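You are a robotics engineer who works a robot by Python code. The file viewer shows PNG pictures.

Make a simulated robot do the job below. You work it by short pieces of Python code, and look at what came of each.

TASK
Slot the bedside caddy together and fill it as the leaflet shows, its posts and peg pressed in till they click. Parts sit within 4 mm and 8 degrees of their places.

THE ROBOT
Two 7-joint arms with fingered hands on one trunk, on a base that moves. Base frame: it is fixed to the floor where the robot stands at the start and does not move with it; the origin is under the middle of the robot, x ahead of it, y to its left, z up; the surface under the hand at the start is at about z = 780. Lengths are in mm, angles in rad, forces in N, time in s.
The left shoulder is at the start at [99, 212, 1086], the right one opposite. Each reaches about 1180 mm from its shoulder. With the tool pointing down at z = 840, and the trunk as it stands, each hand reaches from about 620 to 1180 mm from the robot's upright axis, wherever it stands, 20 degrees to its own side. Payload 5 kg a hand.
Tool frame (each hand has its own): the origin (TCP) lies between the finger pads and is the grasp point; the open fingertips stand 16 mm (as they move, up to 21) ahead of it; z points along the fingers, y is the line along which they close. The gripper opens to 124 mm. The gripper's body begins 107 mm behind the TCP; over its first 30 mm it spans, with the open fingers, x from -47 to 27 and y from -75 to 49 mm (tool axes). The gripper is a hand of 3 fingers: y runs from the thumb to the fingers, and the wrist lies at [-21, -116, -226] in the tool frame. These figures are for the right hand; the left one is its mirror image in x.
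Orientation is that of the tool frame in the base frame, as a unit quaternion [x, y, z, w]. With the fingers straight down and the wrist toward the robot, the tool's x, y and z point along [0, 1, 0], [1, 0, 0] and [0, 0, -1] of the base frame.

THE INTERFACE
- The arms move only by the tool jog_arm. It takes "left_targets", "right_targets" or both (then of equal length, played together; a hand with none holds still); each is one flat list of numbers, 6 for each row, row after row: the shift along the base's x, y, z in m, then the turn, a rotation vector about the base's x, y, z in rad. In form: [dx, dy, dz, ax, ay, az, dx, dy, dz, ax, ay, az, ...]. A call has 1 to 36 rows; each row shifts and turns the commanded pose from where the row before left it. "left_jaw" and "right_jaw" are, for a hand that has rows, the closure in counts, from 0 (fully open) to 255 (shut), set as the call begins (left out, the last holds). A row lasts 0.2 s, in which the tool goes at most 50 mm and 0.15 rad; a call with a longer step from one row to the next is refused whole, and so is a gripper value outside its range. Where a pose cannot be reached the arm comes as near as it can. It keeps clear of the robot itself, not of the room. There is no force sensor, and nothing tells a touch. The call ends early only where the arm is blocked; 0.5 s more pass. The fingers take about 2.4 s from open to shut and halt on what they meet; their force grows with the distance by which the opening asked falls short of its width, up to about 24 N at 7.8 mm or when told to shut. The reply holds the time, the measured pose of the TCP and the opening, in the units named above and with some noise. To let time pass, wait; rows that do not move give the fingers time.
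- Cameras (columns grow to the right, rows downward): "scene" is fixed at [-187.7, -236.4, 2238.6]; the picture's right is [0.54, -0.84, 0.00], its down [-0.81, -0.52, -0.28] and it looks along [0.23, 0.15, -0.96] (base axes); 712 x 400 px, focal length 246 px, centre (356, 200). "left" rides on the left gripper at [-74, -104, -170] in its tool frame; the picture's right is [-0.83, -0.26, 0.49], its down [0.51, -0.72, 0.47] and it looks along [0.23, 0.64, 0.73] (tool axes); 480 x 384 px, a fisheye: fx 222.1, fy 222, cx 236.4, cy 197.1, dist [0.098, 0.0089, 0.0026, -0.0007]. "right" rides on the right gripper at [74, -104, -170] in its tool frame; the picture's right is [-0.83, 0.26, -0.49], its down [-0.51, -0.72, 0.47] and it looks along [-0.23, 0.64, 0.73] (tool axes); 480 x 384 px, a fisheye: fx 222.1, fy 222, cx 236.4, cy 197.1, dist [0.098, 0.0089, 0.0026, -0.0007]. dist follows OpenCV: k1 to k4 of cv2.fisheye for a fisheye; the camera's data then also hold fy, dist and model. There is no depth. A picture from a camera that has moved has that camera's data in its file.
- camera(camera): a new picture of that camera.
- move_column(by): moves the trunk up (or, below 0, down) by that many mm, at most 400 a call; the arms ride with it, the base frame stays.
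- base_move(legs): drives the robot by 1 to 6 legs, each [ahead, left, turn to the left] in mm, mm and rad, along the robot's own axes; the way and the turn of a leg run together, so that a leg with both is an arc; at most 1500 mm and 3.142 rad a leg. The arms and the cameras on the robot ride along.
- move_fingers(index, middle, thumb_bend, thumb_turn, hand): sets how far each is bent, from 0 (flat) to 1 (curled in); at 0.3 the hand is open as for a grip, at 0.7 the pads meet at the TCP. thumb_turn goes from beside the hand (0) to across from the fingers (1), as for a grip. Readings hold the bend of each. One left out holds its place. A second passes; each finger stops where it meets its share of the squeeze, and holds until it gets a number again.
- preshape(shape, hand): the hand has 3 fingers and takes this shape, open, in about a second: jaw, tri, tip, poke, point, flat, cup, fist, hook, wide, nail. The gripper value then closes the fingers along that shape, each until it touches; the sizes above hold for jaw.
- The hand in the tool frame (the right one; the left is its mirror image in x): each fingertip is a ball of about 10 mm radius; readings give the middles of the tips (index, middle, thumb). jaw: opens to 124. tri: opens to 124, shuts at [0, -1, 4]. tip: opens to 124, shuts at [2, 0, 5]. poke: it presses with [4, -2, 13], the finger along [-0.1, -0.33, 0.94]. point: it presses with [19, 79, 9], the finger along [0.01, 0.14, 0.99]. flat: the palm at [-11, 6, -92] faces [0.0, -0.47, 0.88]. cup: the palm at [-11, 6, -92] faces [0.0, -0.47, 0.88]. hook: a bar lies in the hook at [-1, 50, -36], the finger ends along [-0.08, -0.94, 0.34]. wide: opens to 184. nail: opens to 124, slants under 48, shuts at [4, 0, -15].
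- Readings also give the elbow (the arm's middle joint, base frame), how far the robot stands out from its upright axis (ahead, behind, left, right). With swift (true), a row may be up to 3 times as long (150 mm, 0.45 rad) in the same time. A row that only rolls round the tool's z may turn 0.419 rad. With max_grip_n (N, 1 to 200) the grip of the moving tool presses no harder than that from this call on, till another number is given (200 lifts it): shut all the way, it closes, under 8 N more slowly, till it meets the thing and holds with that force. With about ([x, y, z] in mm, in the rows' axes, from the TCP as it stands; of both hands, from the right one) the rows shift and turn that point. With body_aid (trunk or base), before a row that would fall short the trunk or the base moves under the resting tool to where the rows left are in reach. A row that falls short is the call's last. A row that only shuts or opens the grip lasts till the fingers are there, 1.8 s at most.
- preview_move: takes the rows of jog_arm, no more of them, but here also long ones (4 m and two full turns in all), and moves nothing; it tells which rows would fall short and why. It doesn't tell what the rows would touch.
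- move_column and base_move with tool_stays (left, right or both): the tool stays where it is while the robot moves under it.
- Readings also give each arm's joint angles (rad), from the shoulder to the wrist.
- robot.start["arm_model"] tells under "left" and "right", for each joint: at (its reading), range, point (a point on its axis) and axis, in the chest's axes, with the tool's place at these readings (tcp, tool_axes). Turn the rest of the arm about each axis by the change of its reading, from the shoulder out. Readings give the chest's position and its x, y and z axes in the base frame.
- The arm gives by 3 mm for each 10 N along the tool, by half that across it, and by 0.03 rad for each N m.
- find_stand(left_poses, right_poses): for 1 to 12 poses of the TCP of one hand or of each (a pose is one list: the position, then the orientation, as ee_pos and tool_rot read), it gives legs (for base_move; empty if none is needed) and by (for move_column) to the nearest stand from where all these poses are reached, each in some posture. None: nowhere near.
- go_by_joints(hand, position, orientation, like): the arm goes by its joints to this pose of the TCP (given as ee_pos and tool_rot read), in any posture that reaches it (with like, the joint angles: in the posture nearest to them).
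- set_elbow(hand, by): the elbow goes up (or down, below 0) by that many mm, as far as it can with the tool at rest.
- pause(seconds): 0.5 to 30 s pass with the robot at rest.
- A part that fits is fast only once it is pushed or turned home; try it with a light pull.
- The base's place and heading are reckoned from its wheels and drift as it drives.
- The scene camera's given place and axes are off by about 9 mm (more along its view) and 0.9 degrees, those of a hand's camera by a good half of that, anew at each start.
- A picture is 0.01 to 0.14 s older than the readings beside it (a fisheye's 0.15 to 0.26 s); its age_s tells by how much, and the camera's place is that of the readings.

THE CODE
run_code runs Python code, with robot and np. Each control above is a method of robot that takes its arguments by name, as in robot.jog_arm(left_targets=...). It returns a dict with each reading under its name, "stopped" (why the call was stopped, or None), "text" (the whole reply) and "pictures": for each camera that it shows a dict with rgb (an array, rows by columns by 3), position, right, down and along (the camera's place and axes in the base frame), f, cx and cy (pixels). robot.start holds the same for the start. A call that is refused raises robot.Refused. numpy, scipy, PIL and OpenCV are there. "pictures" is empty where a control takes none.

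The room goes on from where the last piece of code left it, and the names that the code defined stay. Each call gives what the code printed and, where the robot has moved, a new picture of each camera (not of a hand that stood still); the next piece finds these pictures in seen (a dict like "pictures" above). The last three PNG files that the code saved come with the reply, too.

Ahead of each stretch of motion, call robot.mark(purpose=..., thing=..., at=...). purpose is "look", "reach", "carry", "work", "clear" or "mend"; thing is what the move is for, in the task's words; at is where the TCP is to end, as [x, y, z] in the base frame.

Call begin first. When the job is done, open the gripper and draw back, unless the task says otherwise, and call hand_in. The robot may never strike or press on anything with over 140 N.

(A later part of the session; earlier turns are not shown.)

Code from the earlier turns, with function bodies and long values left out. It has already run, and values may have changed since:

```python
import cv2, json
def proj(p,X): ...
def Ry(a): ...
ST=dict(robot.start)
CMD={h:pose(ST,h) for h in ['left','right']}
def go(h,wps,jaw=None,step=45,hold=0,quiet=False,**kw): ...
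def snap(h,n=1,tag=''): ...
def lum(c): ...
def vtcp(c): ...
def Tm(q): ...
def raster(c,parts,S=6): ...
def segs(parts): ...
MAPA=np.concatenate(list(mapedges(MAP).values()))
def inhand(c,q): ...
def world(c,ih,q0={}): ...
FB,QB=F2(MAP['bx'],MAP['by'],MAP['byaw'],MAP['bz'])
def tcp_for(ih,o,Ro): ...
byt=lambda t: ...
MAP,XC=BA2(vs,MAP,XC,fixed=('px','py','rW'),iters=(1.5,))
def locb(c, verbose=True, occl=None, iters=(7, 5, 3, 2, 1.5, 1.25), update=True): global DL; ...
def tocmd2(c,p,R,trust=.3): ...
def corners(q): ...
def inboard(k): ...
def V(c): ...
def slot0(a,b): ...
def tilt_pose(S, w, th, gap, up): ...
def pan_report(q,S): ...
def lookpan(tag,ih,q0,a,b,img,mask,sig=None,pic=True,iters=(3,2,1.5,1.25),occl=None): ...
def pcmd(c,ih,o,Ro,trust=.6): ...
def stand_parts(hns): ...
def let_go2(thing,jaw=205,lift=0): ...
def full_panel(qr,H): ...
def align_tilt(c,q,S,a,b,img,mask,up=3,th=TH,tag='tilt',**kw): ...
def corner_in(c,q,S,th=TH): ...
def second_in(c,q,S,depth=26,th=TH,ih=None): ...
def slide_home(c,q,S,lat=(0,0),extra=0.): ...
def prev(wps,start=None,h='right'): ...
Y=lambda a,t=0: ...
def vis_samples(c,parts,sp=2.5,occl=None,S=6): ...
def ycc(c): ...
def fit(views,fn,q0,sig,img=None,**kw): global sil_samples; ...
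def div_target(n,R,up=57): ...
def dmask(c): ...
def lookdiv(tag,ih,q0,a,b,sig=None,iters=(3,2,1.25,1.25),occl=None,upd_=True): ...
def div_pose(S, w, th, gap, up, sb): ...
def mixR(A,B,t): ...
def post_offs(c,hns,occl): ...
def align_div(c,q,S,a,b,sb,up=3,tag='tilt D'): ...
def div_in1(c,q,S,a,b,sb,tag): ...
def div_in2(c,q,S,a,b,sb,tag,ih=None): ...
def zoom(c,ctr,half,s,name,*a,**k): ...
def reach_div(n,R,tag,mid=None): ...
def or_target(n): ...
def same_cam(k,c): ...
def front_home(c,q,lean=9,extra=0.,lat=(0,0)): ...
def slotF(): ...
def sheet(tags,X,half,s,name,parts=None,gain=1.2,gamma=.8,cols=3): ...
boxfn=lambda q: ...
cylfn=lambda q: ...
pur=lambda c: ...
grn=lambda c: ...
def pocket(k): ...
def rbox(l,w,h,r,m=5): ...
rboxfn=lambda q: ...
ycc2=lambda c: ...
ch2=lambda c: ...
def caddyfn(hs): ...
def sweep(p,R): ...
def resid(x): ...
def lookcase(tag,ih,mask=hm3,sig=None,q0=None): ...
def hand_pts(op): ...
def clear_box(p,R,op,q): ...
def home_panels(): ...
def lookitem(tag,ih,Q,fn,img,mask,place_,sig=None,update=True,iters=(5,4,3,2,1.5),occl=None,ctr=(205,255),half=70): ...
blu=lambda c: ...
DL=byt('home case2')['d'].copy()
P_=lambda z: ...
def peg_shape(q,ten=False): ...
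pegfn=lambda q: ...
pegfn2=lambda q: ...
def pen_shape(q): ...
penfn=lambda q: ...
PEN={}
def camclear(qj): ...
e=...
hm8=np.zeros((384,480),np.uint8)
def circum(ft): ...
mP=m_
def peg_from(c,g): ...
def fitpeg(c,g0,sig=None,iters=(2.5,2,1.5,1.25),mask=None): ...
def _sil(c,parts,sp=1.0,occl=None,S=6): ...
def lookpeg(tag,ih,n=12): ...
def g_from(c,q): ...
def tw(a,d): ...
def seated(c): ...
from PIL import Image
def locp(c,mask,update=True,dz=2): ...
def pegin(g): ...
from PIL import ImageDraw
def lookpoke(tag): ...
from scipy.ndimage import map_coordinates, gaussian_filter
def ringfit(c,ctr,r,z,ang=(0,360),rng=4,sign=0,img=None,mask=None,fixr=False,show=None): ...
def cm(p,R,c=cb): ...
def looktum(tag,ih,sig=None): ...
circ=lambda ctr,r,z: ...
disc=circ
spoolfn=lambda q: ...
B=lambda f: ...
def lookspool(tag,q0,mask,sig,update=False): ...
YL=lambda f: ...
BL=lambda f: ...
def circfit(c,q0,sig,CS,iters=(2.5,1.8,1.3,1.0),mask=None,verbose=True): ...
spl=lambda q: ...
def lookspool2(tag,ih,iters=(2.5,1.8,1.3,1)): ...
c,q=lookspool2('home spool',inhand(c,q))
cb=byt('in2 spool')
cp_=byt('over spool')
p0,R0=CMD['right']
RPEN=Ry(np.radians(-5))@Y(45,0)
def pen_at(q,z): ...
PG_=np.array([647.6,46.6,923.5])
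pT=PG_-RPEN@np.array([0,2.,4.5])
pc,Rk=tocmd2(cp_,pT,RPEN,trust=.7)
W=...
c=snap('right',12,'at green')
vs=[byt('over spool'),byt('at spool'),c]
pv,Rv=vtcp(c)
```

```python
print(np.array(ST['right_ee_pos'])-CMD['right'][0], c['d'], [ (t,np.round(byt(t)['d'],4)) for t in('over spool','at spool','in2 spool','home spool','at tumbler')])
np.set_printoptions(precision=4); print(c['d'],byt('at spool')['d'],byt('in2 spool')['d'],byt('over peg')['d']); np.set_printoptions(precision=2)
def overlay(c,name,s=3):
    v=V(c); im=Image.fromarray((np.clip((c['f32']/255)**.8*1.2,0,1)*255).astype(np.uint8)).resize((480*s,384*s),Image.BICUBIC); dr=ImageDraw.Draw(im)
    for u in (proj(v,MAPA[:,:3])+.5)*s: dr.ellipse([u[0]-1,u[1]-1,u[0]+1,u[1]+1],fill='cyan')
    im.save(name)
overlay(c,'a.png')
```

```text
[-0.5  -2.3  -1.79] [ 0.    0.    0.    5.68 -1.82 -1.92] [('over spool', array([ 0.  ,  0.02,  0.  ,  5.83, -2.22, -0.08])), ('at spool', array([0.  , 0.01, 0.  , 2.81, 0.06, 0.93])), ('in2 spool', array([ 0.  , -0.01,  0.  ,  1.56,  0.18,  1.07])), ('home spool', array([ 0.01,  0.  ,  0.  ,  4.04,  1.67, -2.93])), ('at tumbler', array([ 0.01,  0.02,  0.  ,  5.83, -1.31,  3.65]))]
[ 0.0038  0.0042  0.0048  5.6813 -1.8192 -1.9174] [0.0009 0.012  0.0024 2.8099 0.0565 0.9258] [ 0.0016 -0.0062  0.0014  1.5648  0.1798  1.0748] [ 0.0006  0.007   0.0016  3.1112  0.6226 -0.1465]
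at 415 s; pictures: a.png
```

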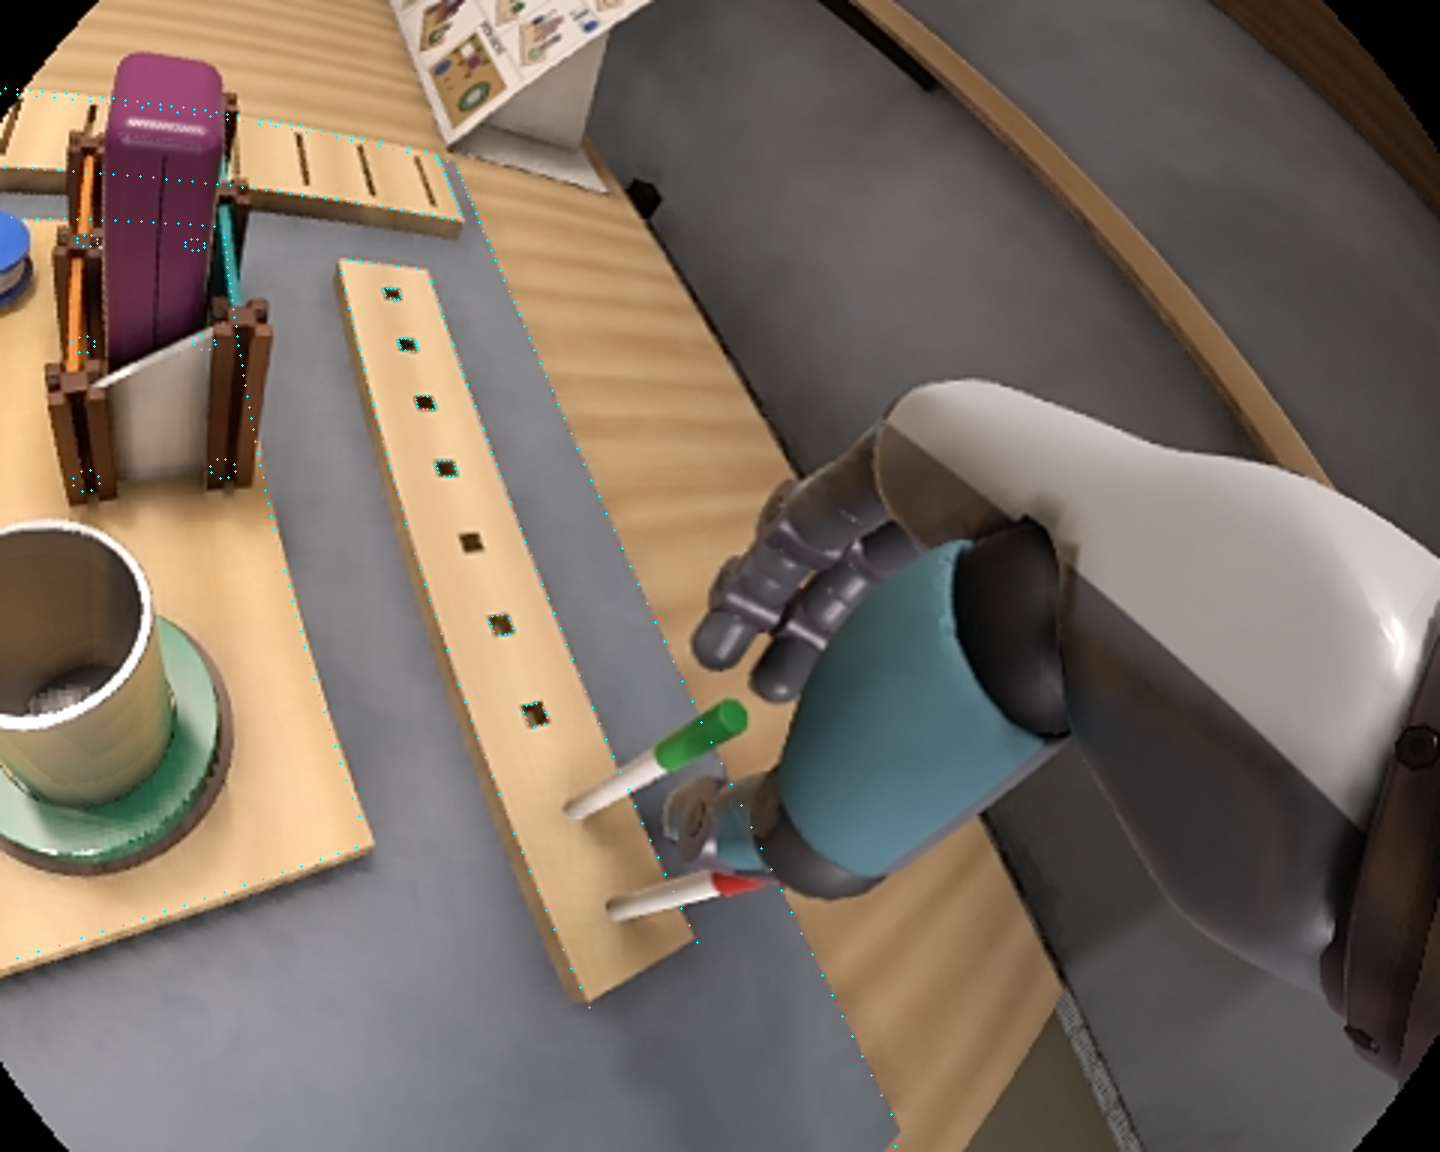

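```python
for k in('green','red'):
    PEN[k]=fit([c],penfn,dict(PEN[k],h=120.7,hc=39.7,r=5,rc=5.9,ax=0,ay=0),dict(x=2,y=2,ax=.02,ay=.02),img=ycc2,thr=3,iters=(3,2,1.5,1.25),mask=hm8)
pv,Rv=vtcp(c); pT=pen_at(PEN['green'],916.5)-Rv@np.array([0,2.3,4.5]); d=pT-pv; print(d); p0,R0=CMD['right']
robot.mark(purpose='reach',thing='green pen',at=[float(x) for x in pT])
go('right',[(p0+d,R0)],jaw=255,hold=7,quiet=True,max_grip_n=6); print(ST['right_fingertips'],ST['right_opening'])
mPen=np.zeros_like(mP); cv2.fillPoly(mPen,[np.array([(221,232),(226,246),(224,256),(226,268),(252,272),(262,284),(290,280),(355,250),(400,300),(480,375),(480,150),(380,135),(305,122),(285,145),(245,180),(226,210)],np.int32)],1)
c=snap('right',12,'grip green'); c['cmd']=CMD['right']; c['d']=DL.copy()
c['mask']=np.maximum(mPen,cv2.dilate(raster(V(c),penfn(PEN['red'])+penfn(PEN['green']),1),np.ones((9,9),np.uint8))); locb(c,update=False); c['mask']=mPen
q=fit([c],penfn,PEN['green'],dict(x=1,y=1,ax=.02,ay=.02),img=ycc2,thr=3,iters=(3,2,1.5,1.25),mask=mPen)
pv,Rv=vtcp(c); print('axis at pinch',Rv.T@(pen_at(q,pv[2]-4.5)-pv))
zoom(V(c),(215,255),35,15,'a.png',1.4,.7,segs=segs(penfn(q)))
```

```text
x=647.61(0.23) y=47.46(0.06) ax=0.26(0.04) ay=-0.29(0.18) | n [394] med [0.19]
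x=648.08(0.19) y=0.66(0.06) ax=-0.44(0.09) ay=-2.67(0.34) | n [290] med [0.16]
[-3.1   1.83 -4.99]
[[12.4, 8.0, 4.1], [-12.1, 14.0, 4.9], [0.4, -10.3, 4.3]] 1.6
loc board 39/54 rest 253/289 TCP [643.52  45.78 922.14] rot [-1.91 -5.65 45.02] | -cmd [ 3.22 -1.54 -1.96] | board moved [ 1.42 -3.66] 0.23 sd [0.11 0.15]
x=647.40(0.19) y=47.11(0.06) ax=0.69(0.09) ay=-0.70(0.45) | n [276] med [0.15]
axis at pinch [-1.49  1.47  4.74]
at 417 s; pictures: scene, right, a.png
```

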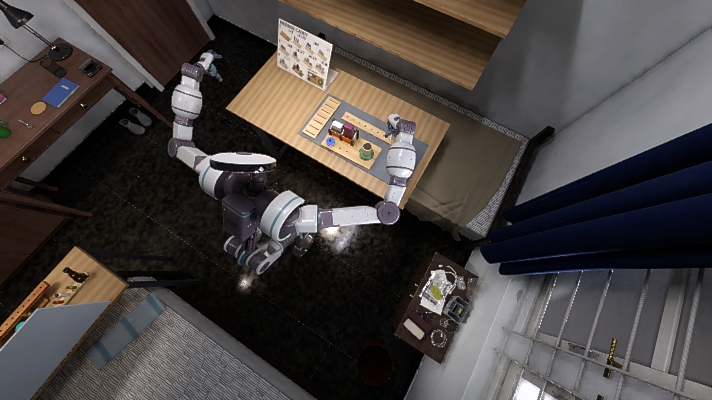

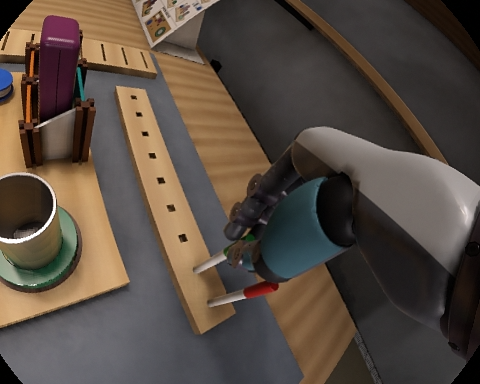

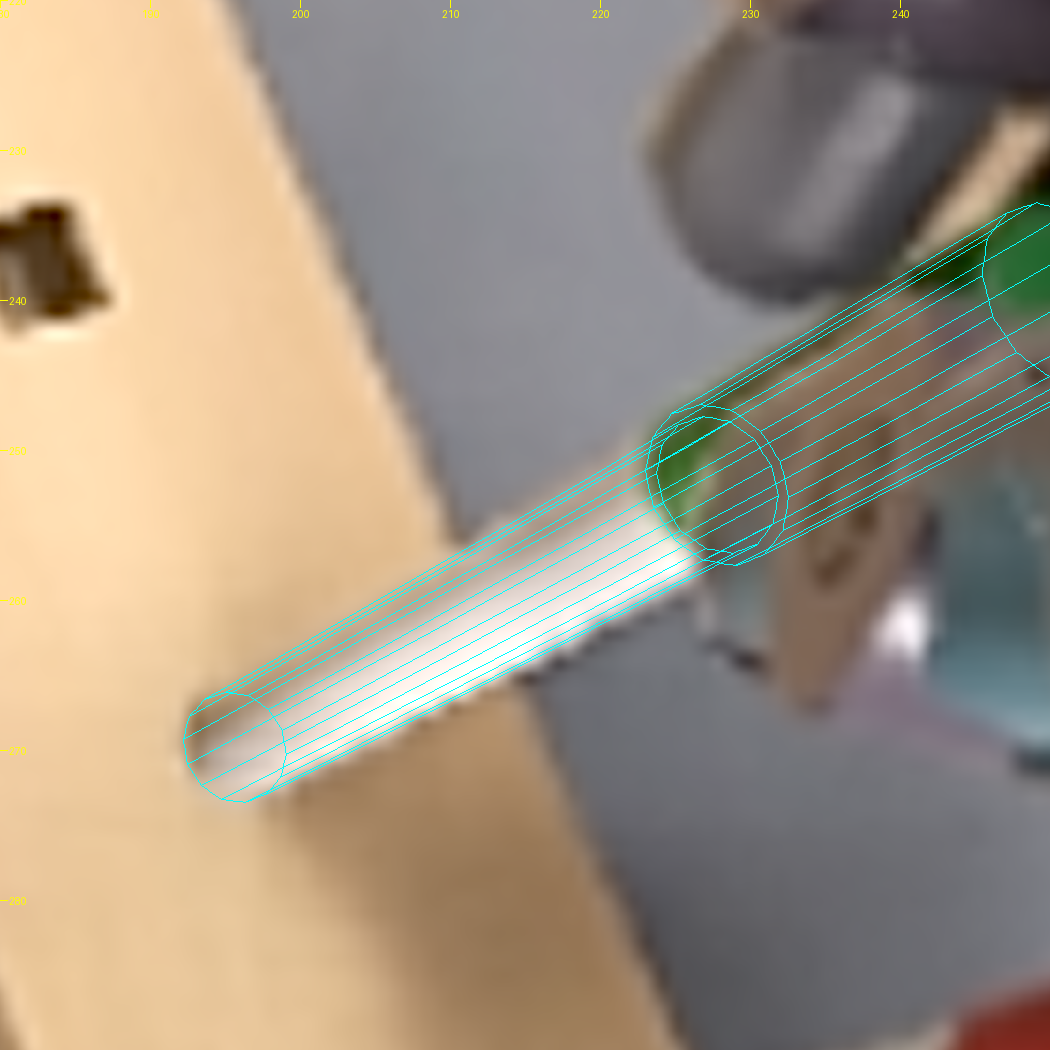

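```python
QGR=dict(q); cg=c; p0,R0=CMD['right']
robot.mark(purpose='carry',thing='green pen',at=[414.,234.,925.])
go('right',[(p0+[0,0,21],R0,5.5)],hold=1,quiet=True); print(ST['right_fingertips'],ST['right_opening'])
c=snap('right',12,'out green'); c['cmd']=CMD['right']; c['d']=DL.copy()
c['mask']=np.maximum(mPen,cv2.dilate(raster(V(c),penfn(PEN['red'])+penfn(dict(PEN['green'],h=140)),1),np.ones((9,9),np.uint8))); locb(c,update=False); c['mask']=mPen
ihg=inhand(cg,QGR); q=world(c,ihg,QGR); print([round(q[k],2) for k in 'xyz'])
zoom(V(c),(200,268),20,27,'a.png',1.2,.8,segs=segs(penfn(dict(q,z0=-14))[:1]+disc([QGR['x'],QGR['y']],5.3,809.2))); zoom(V(c),(200,268),20,27,'b.png',1.2,.8)
```

```text
[[11.5, 7.0, 4.2], [-12.6, 12.3, 5.0], [1.1, -10.1, 3.1]] 2.2
loc board 38/56 rest 255/292 TCP [643.91  47.39 940.63] rot [-1.97 -5.67 45.02] | -cmd [ 3.61  0.07 -4.47] | board moved [ 1.19 -3.26] 0.31 sd [0.14 0.15]
[np.float64(647.88), np.float64(48.64), np.float64(827.66)]
at 418 s; pictures: scene, right, a.png, b.png
```

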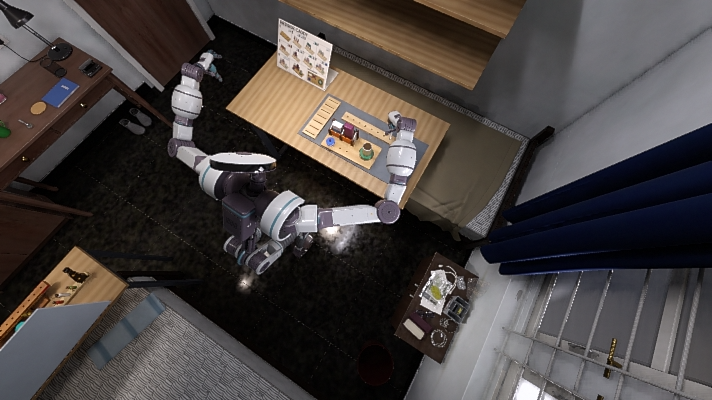

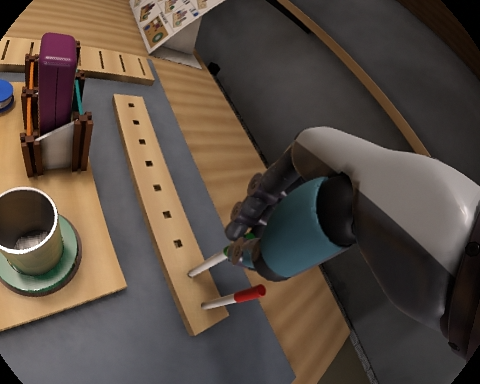

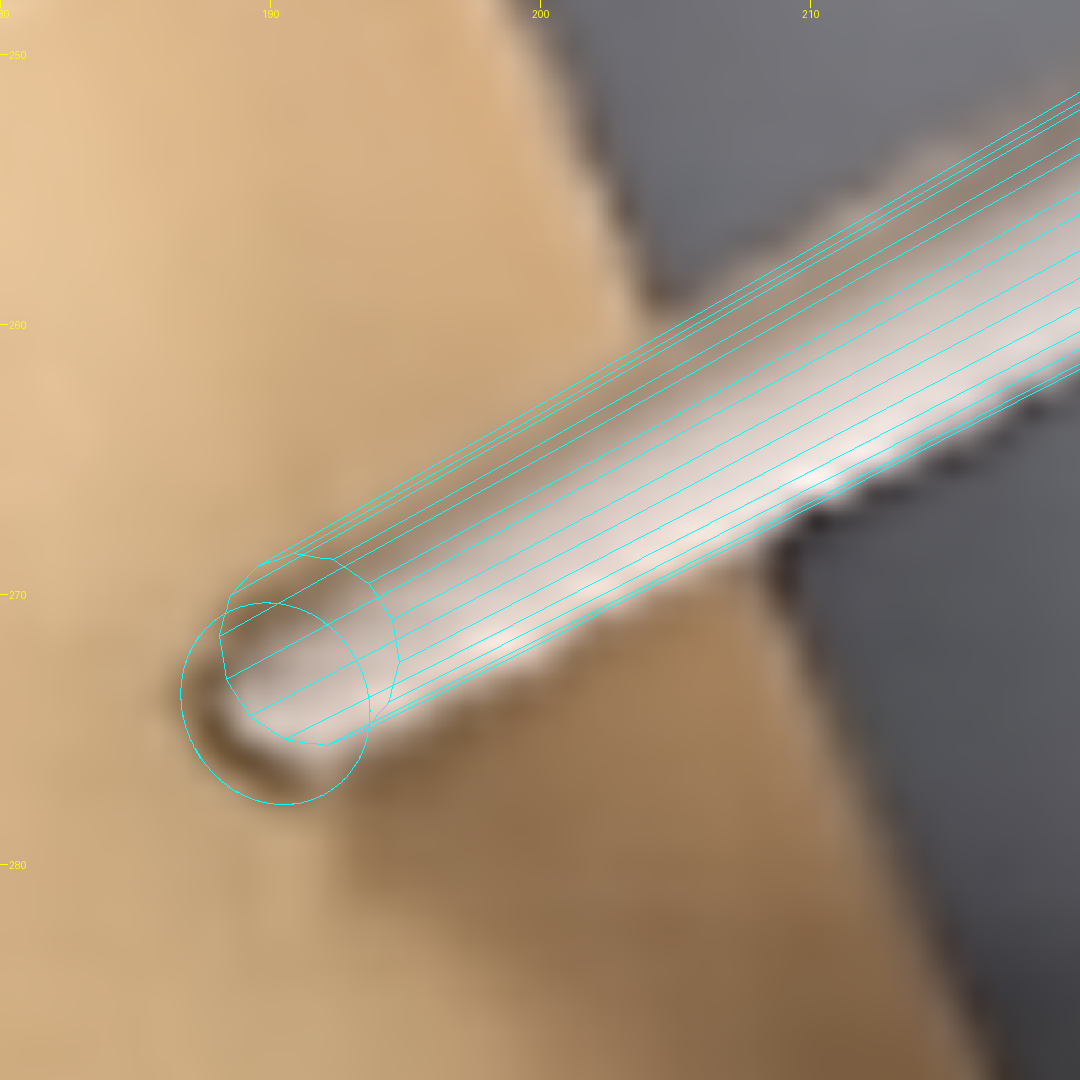

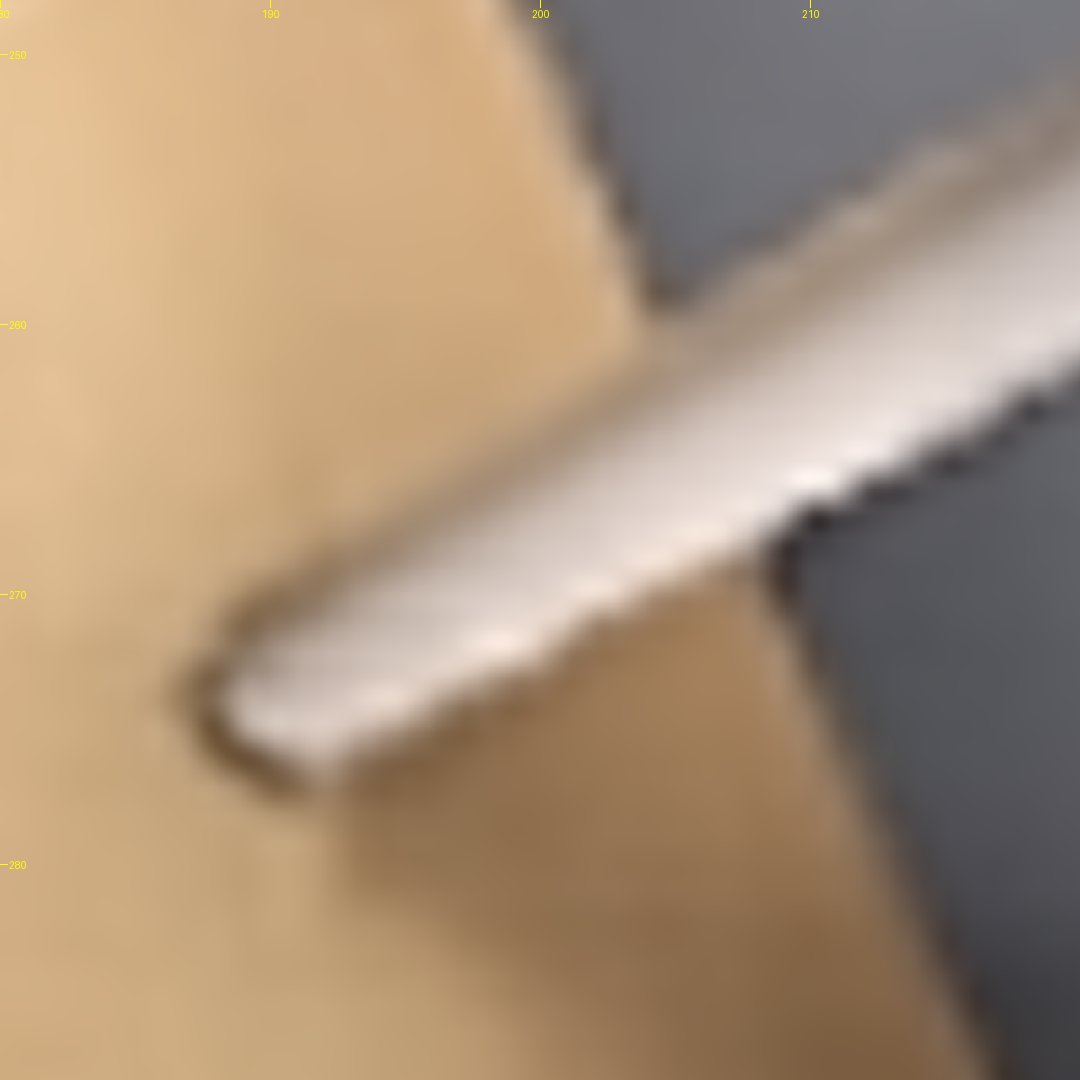

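```python
PENM=dict(r=5.,rc=5.9,h=134.7,hc=39.7,z0=0)
u=Tm(q)[:,2]; tipw=np.array([q['x'],q['y'],q['z']])-14*u
q=fit([c],penfn,dict(PENM,x=tipw[0],y=tipw[1],z=tipw[2],ax=q['ax'],ay=q['ay']),dict(x=1,y=1,z=.3,ax=.01,ay=.01),img=lum,thr=3,iters=(2,1.5,1.25),mask=mPen)
ih=inhand(c,q); print(ih[0],ih[1][:,2])
P2=lambda:FB([MAP['p2x'],MAP['p2y'],0]); P1=lambda:FB([MAP['p1x'],MAP['p1y'],0]); print(P1(),P2(),MAP['pr'])
pT,RT_=tcp_for(ih,P2()+[0,-1,8],np.eye(3)); pc,Rk=tocmd2(c,pT,RT_,trust=0); pc=pT-[2,0,-1.5]; p0,R0=CMD['right']
W=[(p0+[-3,5,22],R0,22),(np.array([625,100,990.]),R0,35),(np.array([555,175,1003.]),Rk,40),(np.array([440,188,1000.]),Rk,40),(pc+[2,-8,24],Rk,30),(pc,Rk,9)]
print(prev([(w[0],w[1]) for w in W]),pT)
go('right',W,hold=2,quiet=True); print(ST['right_fingertips'],ST['right_opening'],ST['right_joint angles'])
c=snap('right',16,'hover green'); c['cmd']=CMD['right']; c['d']=DL.copy()
c['mask']=np.maximum(mPen,cv2.dilate(raster(V(c),penfn(world(c,ih,PENM)),1),np.ones((9,9),np.uint8))); locb(c); c['mask']=mPen
q=world(c,ih,PENM); print(np.array([q[k] for k in 'xyz'])-P2())
zoom(V(c),(200,268),20,27,'a.png',1.2,.8,segs=segs(penfn(q)[:1]+disc(P2(),MAP['pr'],813.5))); zoom(V(c),(200,268),20,27,'b.png',1.2,.8)
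```

```text
x=647.23(0.44) y=48.10(0.11) z=813.63(0.30) ax=0.16(0.14) ay=-0.55(0.43) | n [101] med [0.15]
[  6.76  -6.83 126.68] [-0.06  0.07 -1.  ]
[411.5  286.13 813.49] [414.42 236.08 813.49] 5.372290333184867
['every row is in reach'] [412.31 234.73 948.52]
[[11.5, 7.0, 4.2], [-12.6, 12.3, 5.0], [1.0, -11.0, 2.7]] 2.8 [1.957, 1.082, -1.091, 2.203, 1.356, -1.187, 0.321]
loc board 80/91 rest 213/263 TCP [412.02 236.38 947.8 ] rot [-1.82 -5.36 44.67] | -cmd [ 1.71  1.65 -2.22] | board moved [ 0.53 -1.37] 0.07 sd [0.08 0.15]
[-0.34  2.5   7.29]
at 422 s; pictures: scene, right, a.png, b.png
```

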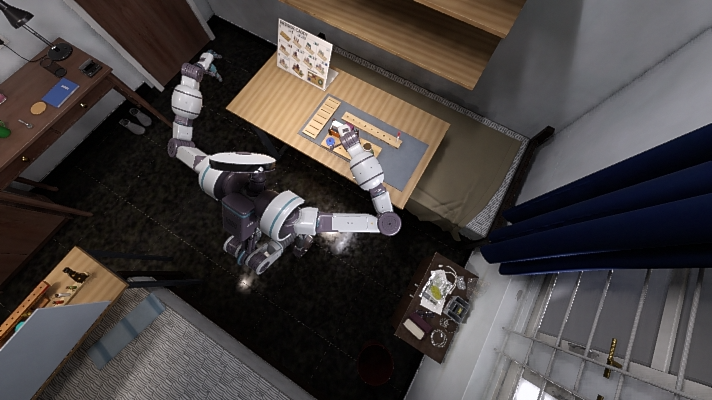

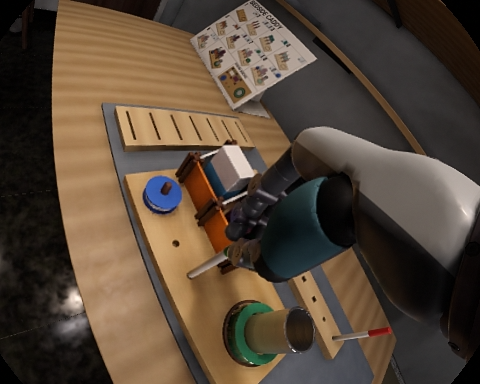

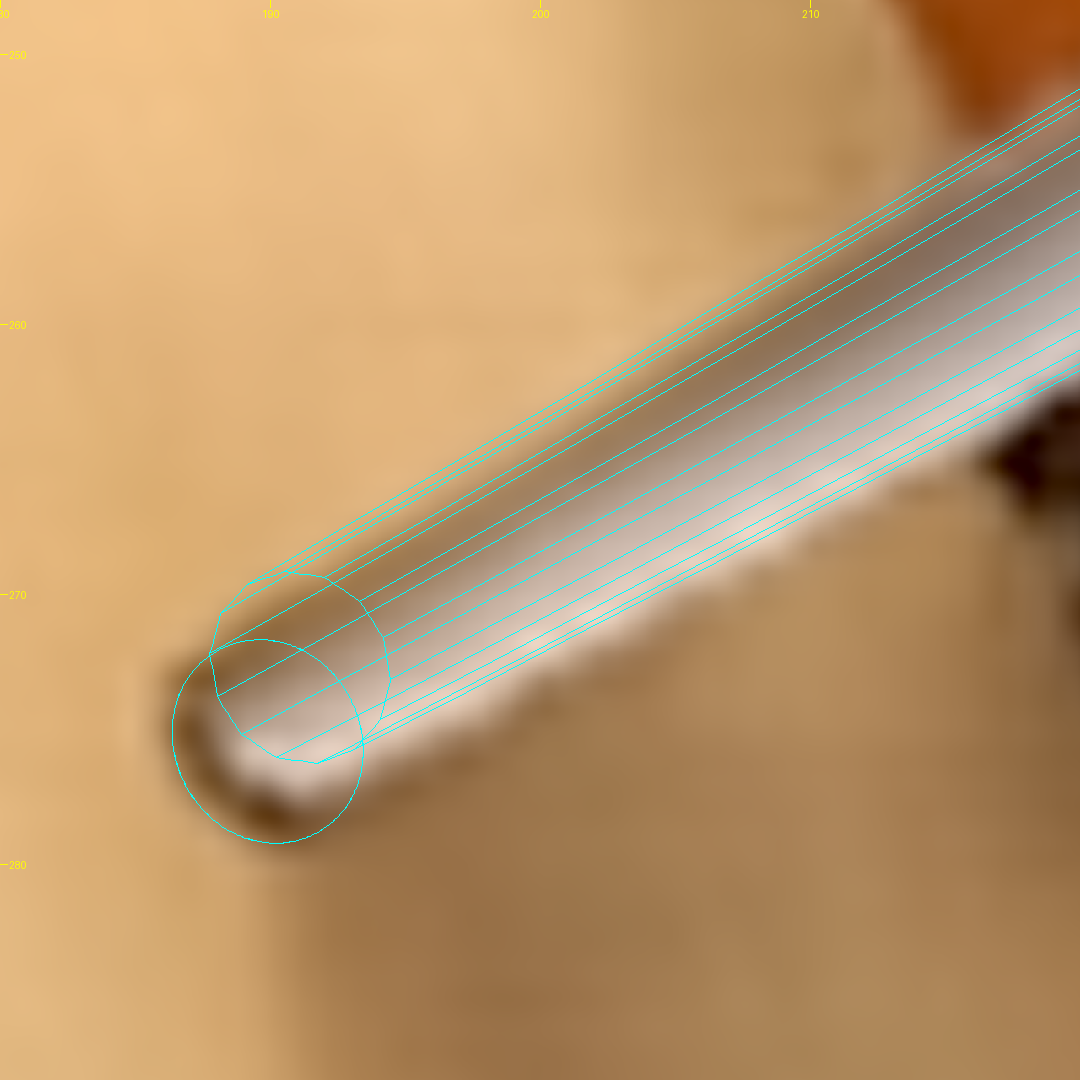

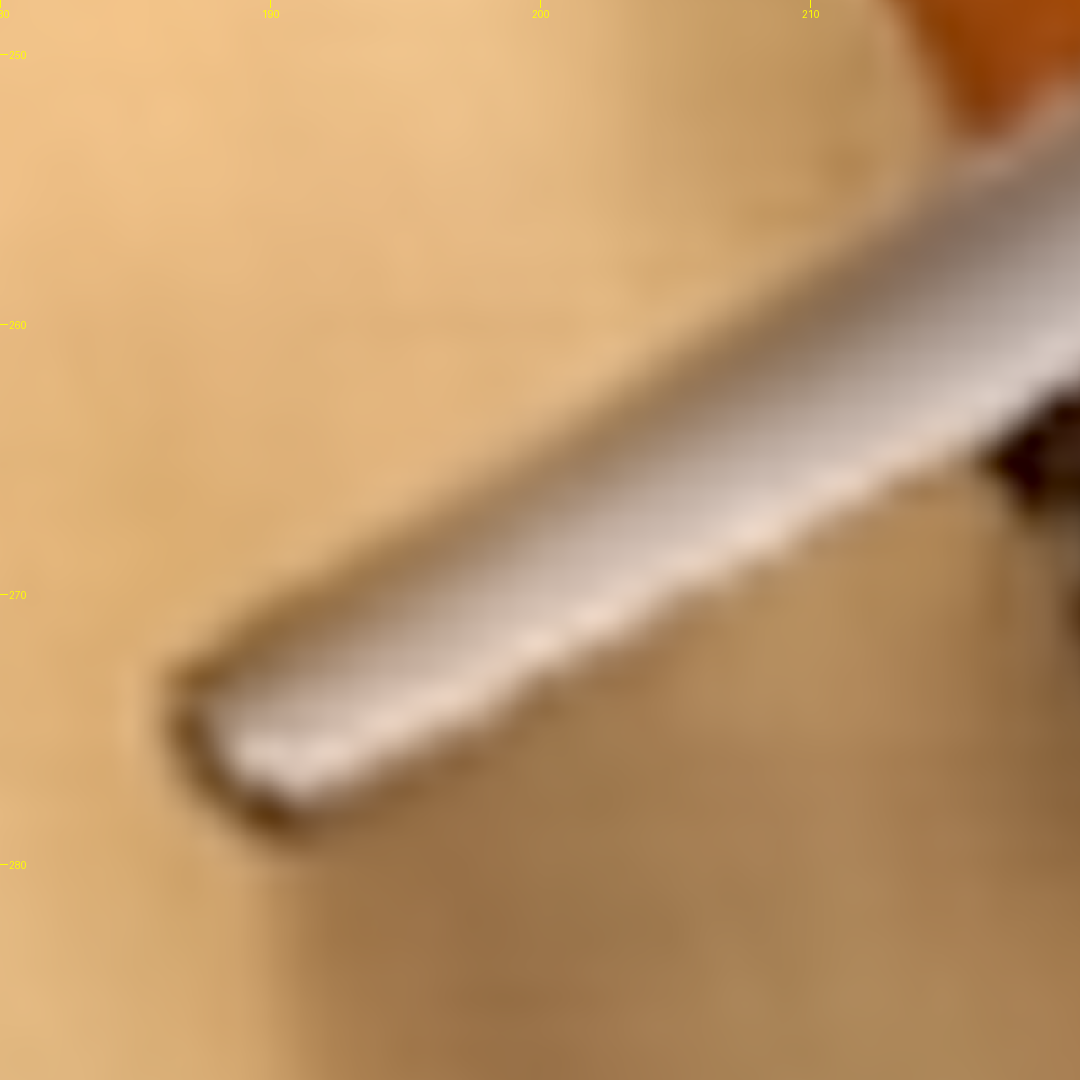

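```python
import matplotlib; matplotlib.use('Agg'); import matplotlib.pyplot as plt
def penprof(c,q,zs=(6,45)):
    v=V(c); o=np.array([q[k] for k in 'xyz']); u=Tm(q)[:,2]; e=np.cross(u,o-v['position']); e/=np.linalg.norm(e)
    if e[1]<0: e=-e
    s=np.arange(-10,10.01,.1); Z=np.arange(zs[0],zs[1],.5); W=o+Z[:,None,None]*u+s[None,:,None]*e; uv=proj(v,W.reshape(-1,3)).reshape(len(Z),len(s),2)
    return s,e,np.stack([map_coordinates(c['f32'][...,k],[uv[...,1],uv[...,0]],order=3) for k in range(3)],-1)
try:
    fig,ax=plt.subplots(2,3,figsize=(16,9))
    for j,(cc,qq) in enumerate(((cg,QGR),(byt('out green'),world(byt('out green'),ih,PENM)),(c,q))):
        for zs,ls in(((8,22),'-'),((22,36),'--')):
            s,e,A=penprof(cc,qq,zs); m=A.mean(0); L_=m@[.299,.587,.114]
            ax[0,j].plot(s,L_,ls); ax[1,j].plot(s,(m[:,0]-m[:,2])/L_,ls)
        ax[0,j].grid(); ax[1,j].grid(); ax[0,j].set_title(cc['tag']); ax[0,j].set_xticks(range(-10,11)); ax[1,j].set_xticks(range(-10,11))
    plt.tight_layout(); plt.savefig('a.png',dpi=90); plt.close()
except Exception as ex: print(ex)
print(e)
```

```text
Traceback (most recent call last):
  File "code241", line 1, in <module>
    import matplotlib; matplotlib.use('Agg'); import matplotlib.pyplot as plt
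    ^^^^^^^^^^^^^^^^^
ModuleNotFoundError: No module named 'matplotlib'
at 422 s; pictures: none, as the robot has not moved
```

```python
def penprof(c,q,zs=(6,45)):
    v=V(c); o=np.array([q[k] for k in 'xyz']); u=Tm(q)[:,2]; e=np.cross(u,o-v['position']); e/=np.linalg.norm(e)
    if e[1]<0: e=-e
    s=np.arange(-10,10.01,.1); Z=np.arange(zs[0],zs[1],.5); W=o+Z[:,None,None]*u+s[None,:,None]*e; uv=proj(v,W.reshape(-1,3)).reshape(len(Z),len(s),2)
    return s,e,np.stack([map_coordinates(c['f32'][...,k],[uv[...,1],uv[...,0]],order=3) for k in range(3)],-1)
def plotprof(items,name):
    im=Image.new('RGB',(520*len(items),800),'white'); dr=ImageDraw.Draw(im)
    for j,(cc,qq) in enumerate(items):
        X=lambda s:520*j+260+s*25
        for k in range(-10,11): dr.line([(X(k),0),(X(k),800)],fill='black' if k%5==0 else (220,220,220)); dr.text((X(k)+2,390),str(k),fill='black')
        dr.text((520*j+15,5),cc['tag'],fill='black')
        for zs,col in(((8,22),'red'),((22,36),'blue')):
            s,e,A=penprof(cc,qq,zs); m=A.mean(0); L_=m@[.299,.587,.114]
            dr.line([(X(a),380-b*1.6) for a,b in zip(s,L_)],fill=col,width=2); dr.line([(X(a),790-b*450) for a,b in zip(s,(m[:,0]-m[:,2])/L_)],fill=col,width=2)
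    im.save(name); return e
print(plotprof([(cg,QGR),(byt('out green'),world(byt('out green'),ih,PENM)),(c,q)],'a.png'))
```

```text
[-0.14  0.99  0.  ]
at 422 s; pictures: a.png
```

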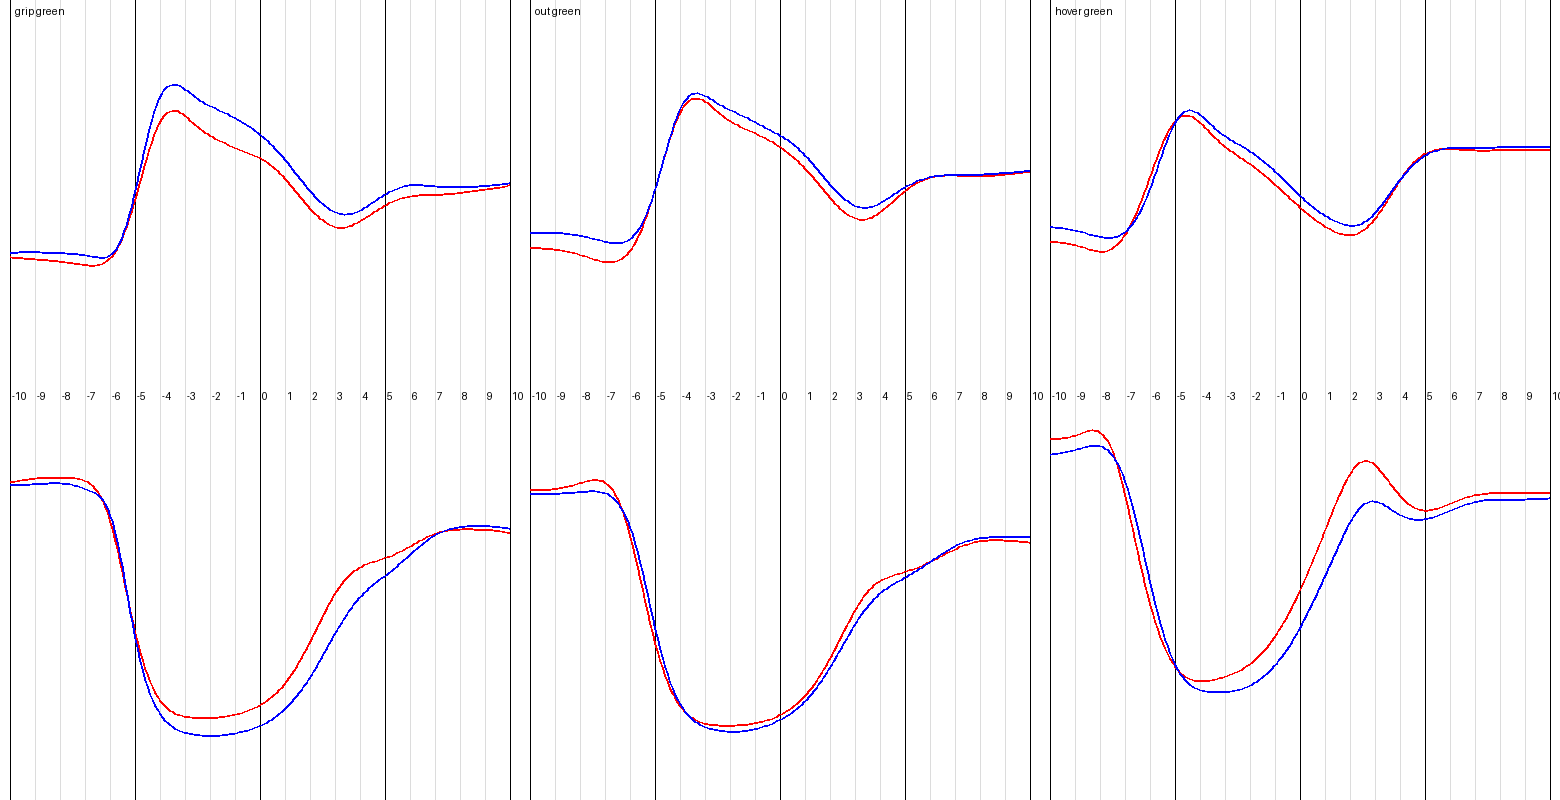

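```python
def penlat(c,q,zs=(8,36)):
    s,e,A=penprof(c,q,zs); L_=A.mean(0)@[.299,.587,.114]; g=np.gradient(L_); w=(s>-9.5)&(s<-1); k=np.argmax(np.where(w,g,-1e9)); ww=np.clip(g[k-8:k+9],0,None)**2
    return (s[k-8:k+9]*ww).sum()/ww.sum()+4.9,e
def penend(c,q):
    v=V(c); o=np.array([q[k] for k in 'xyz']); u=Tm(q)[:,2]; e=np.cross(u,o-v['position']); e/=np.linalg.norm(e); f=np.cross(e,u); f*=np.sign(f@(v['position']-o))
    s=np.arange(-3,12.01,.1); W=o+s[:,None,None]*f+np.arange(-1.5,1.51,.5)[None,:,None]*e; uv=proj(v,W.reshape(-1,3)).reshape(len(s),-1,2)
    L_=map_coordinates(c['f32']@[.299,.587,.114],[uv[...,1],uv[...,0]],order=3).mean(1); g=-np.gradient(L_); k=8+np.argmax(g[8:-9]); ww=np.clip(g[k-8:k+9],0,None)**2
    return (s[k-8:k+9]*ww).sum()/ww.sum(),f,L_[::10].round()
def repen(c,ih,e0=None):
    q=world(c,ih,PENM); p,R=vtcp(c); piv=np.array([q[k] for k in 'xyz'])+Tm(q)[:,2]*122
    def sett(q,t):
        up=(piv-t)/np.linalg.norm(piv-t); ax=np.cross([0,0,1],up); rv=ax/max(np.linalg.norm(ax),1e-9)*np.arccos(up[2]); t=piv-122*up; return dict(q,x=t[0],y=t[1],z=t[2],ax=rv[0],ay=rv[1],yaw=0)
    for i in range(2):
        a,e=penlat(c,q); q=sett(q,np.array([q[k] for k in 'xyz'])+e*a*122/100)
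    b,f,L_=penend(c,q); print('  end',round(b,2),L_)
    if e0 is not None: q=sett(q,np.array([q[k] for k in 'xyz'])+f*(b-e0))
    return q,b
co=byt('out green'); q1,b1=repen(co,ih); print(np.array([q1[k] for k in 'xyz'])-[QGR['x'],QGR['y'],809.2])
q2,b2=repen(c,ih,b1); print(np.array([q2[k] for k in 'xyz'])-P2(),np.degrees([q2['ax'],q2['ay']]))
print(P1()); h1=ringfit(c,P1()[:2],5.4,813.5,sign=1,rng=2.5)
print(P2()); h2=ringfit(c,P2()[:2],5.4,813.5,sign=1,rng=2.,ang=(125,255),fixr=True)
zoom(V(c),(184,260),24,22,'a.png',1.2,.8,segs=segs(disc([q2['x'],q2['y']],5,q2['z'])+disc(P2(),MAP['pr'],813.5)+disc(P1(),MAP['pr'],813.5)))
```

```text
end 4.59 [132. 131. 129. 128. 122. 118. 121. 110.  80.  68.  91. 118. 128. 129. 130. 131.]
[-0.2   1.22  4.43]
  end 6.05 [118. 117. 117. 117. 116. 115. 116. 120. 115.  87.  59.  71. 107. 130. 136. 136.]
[-1.64  1.19  7.29] [-0.42  0.39]
[411.96 284.7  813.49]
 ring [411.7  284.96   5.18] n 120 med 0.19
[414.95 234.65 813.49]
 ring [414.91 235.32   5.4 ] n 44 med 0.08
at 422 s; pictures: a.png
```

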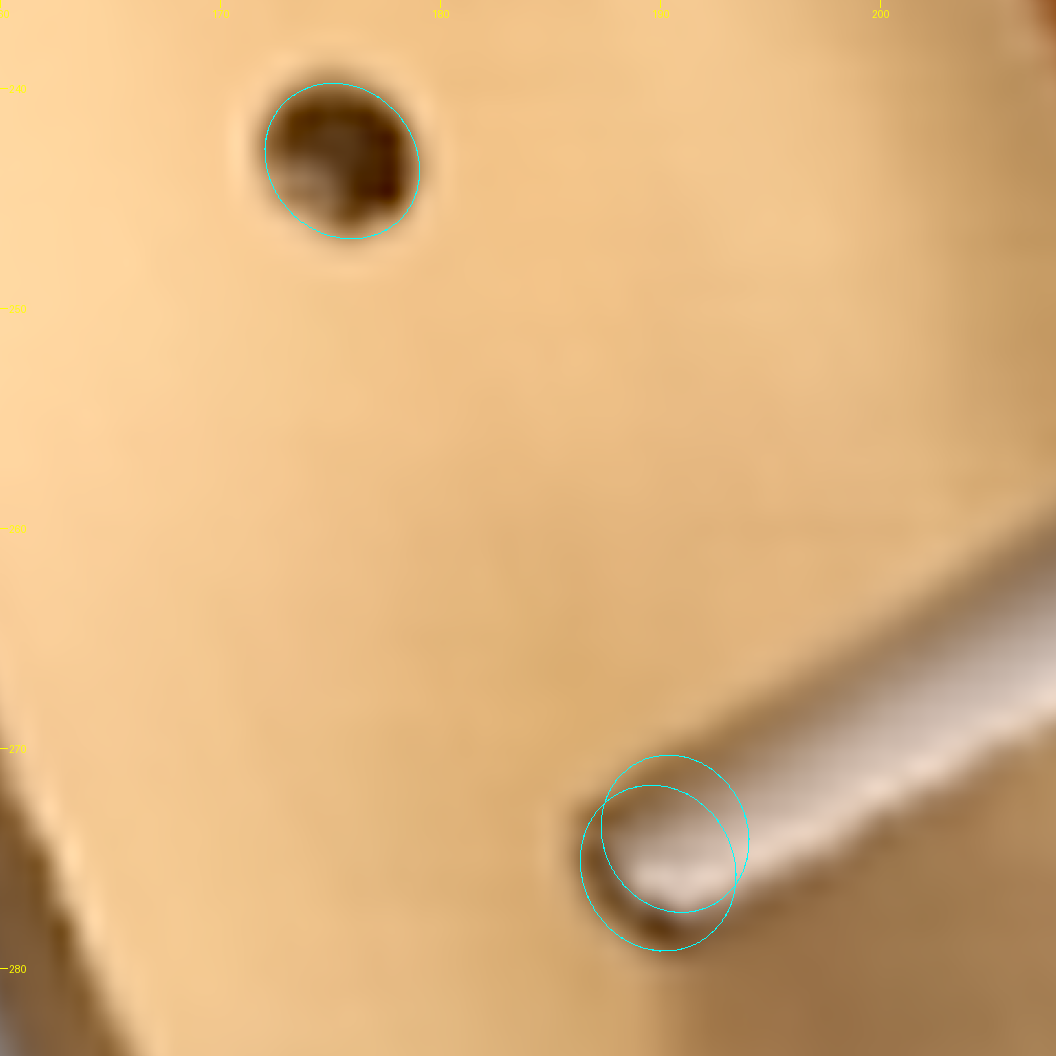

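```python
E0=4.75; ih=inhand(c,q2); p0,R0=CMD['right']; HO=np.array([-.15,.4,0])
def lookpen(tag,ih,hole,update=True,extra=[]):
    c=snap('right',16,tag); c['cmd']=CMD['right']; c['d']=DL.copy()
    c['mask']=np.maximum(mPen,cv2.dilate(raster(V(c),penfn(world(c,ih,PENM))+extra,1),np.ones((9,9),np.uint8))); locb(c,iters=(4,3,2,1.5,1.25),update=update); c['mask']=mPen
    q0=world(c,ih,PENM); q,b=repen(c,ih,E0); H=hole()+HO
    print('  rigid tip-hole',np.array([q0[k] for k in 'xyz'])-H,'seen',np.array([q[k] for k in 'xyz'])-H,'tilt',np.degrees([q['ax'],q['ay']]),ST['right_fingertips'],np.array(ST['right_ee_pos'])-CMD['right'][0])
    u=proj(V(c),H[None])[0]; ct=(int(u[0])+6,int(u[1])-3)
    zoom(V(c),ct,14,38,'a.png',1.2,.8,segs=segs(disc([q['x'],q['y']],5,q['z'])+disc(H,5.4,813.5))); zoom(V(c),(215,255),36,15,'b.png',1.2,.8,segs=segs(penfn(q0)[1:])); return c,q
go('right',[(p0+[1.2,-.8,-5.3],R0,3)],hold=2,quiet=True)
c,q=lookpen('low green',ih,P2)
```

```text
loc board 81/95 rest 207/261 TCP [412.75 233.87 942.61] rot [-1.8  -5.35 44.66] | -cmd [ 1.24 -0.06 -2.1 ] | board moved [-0.06  0.05] 0.01 sd [0.08 0.15]
  end 1.97 [100.  97.  92.  94.  89.  52.  18.  27.  71. 116. 138. 140. 138. 139. 140. 142.]
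  rigid tip-hole [-0.73 -1.73  2.11] seen [1.69 0.93 2.13] tilt [ 0.84 -0.73] [[10.7, 6.9, 4.2], [-11.9, 11.8, 4.8], [0.4, -11.1, 3.7]] [-2.91 -0.13 -0.72]
at 423 s; pictures: scene, right, a.png, b.png
```

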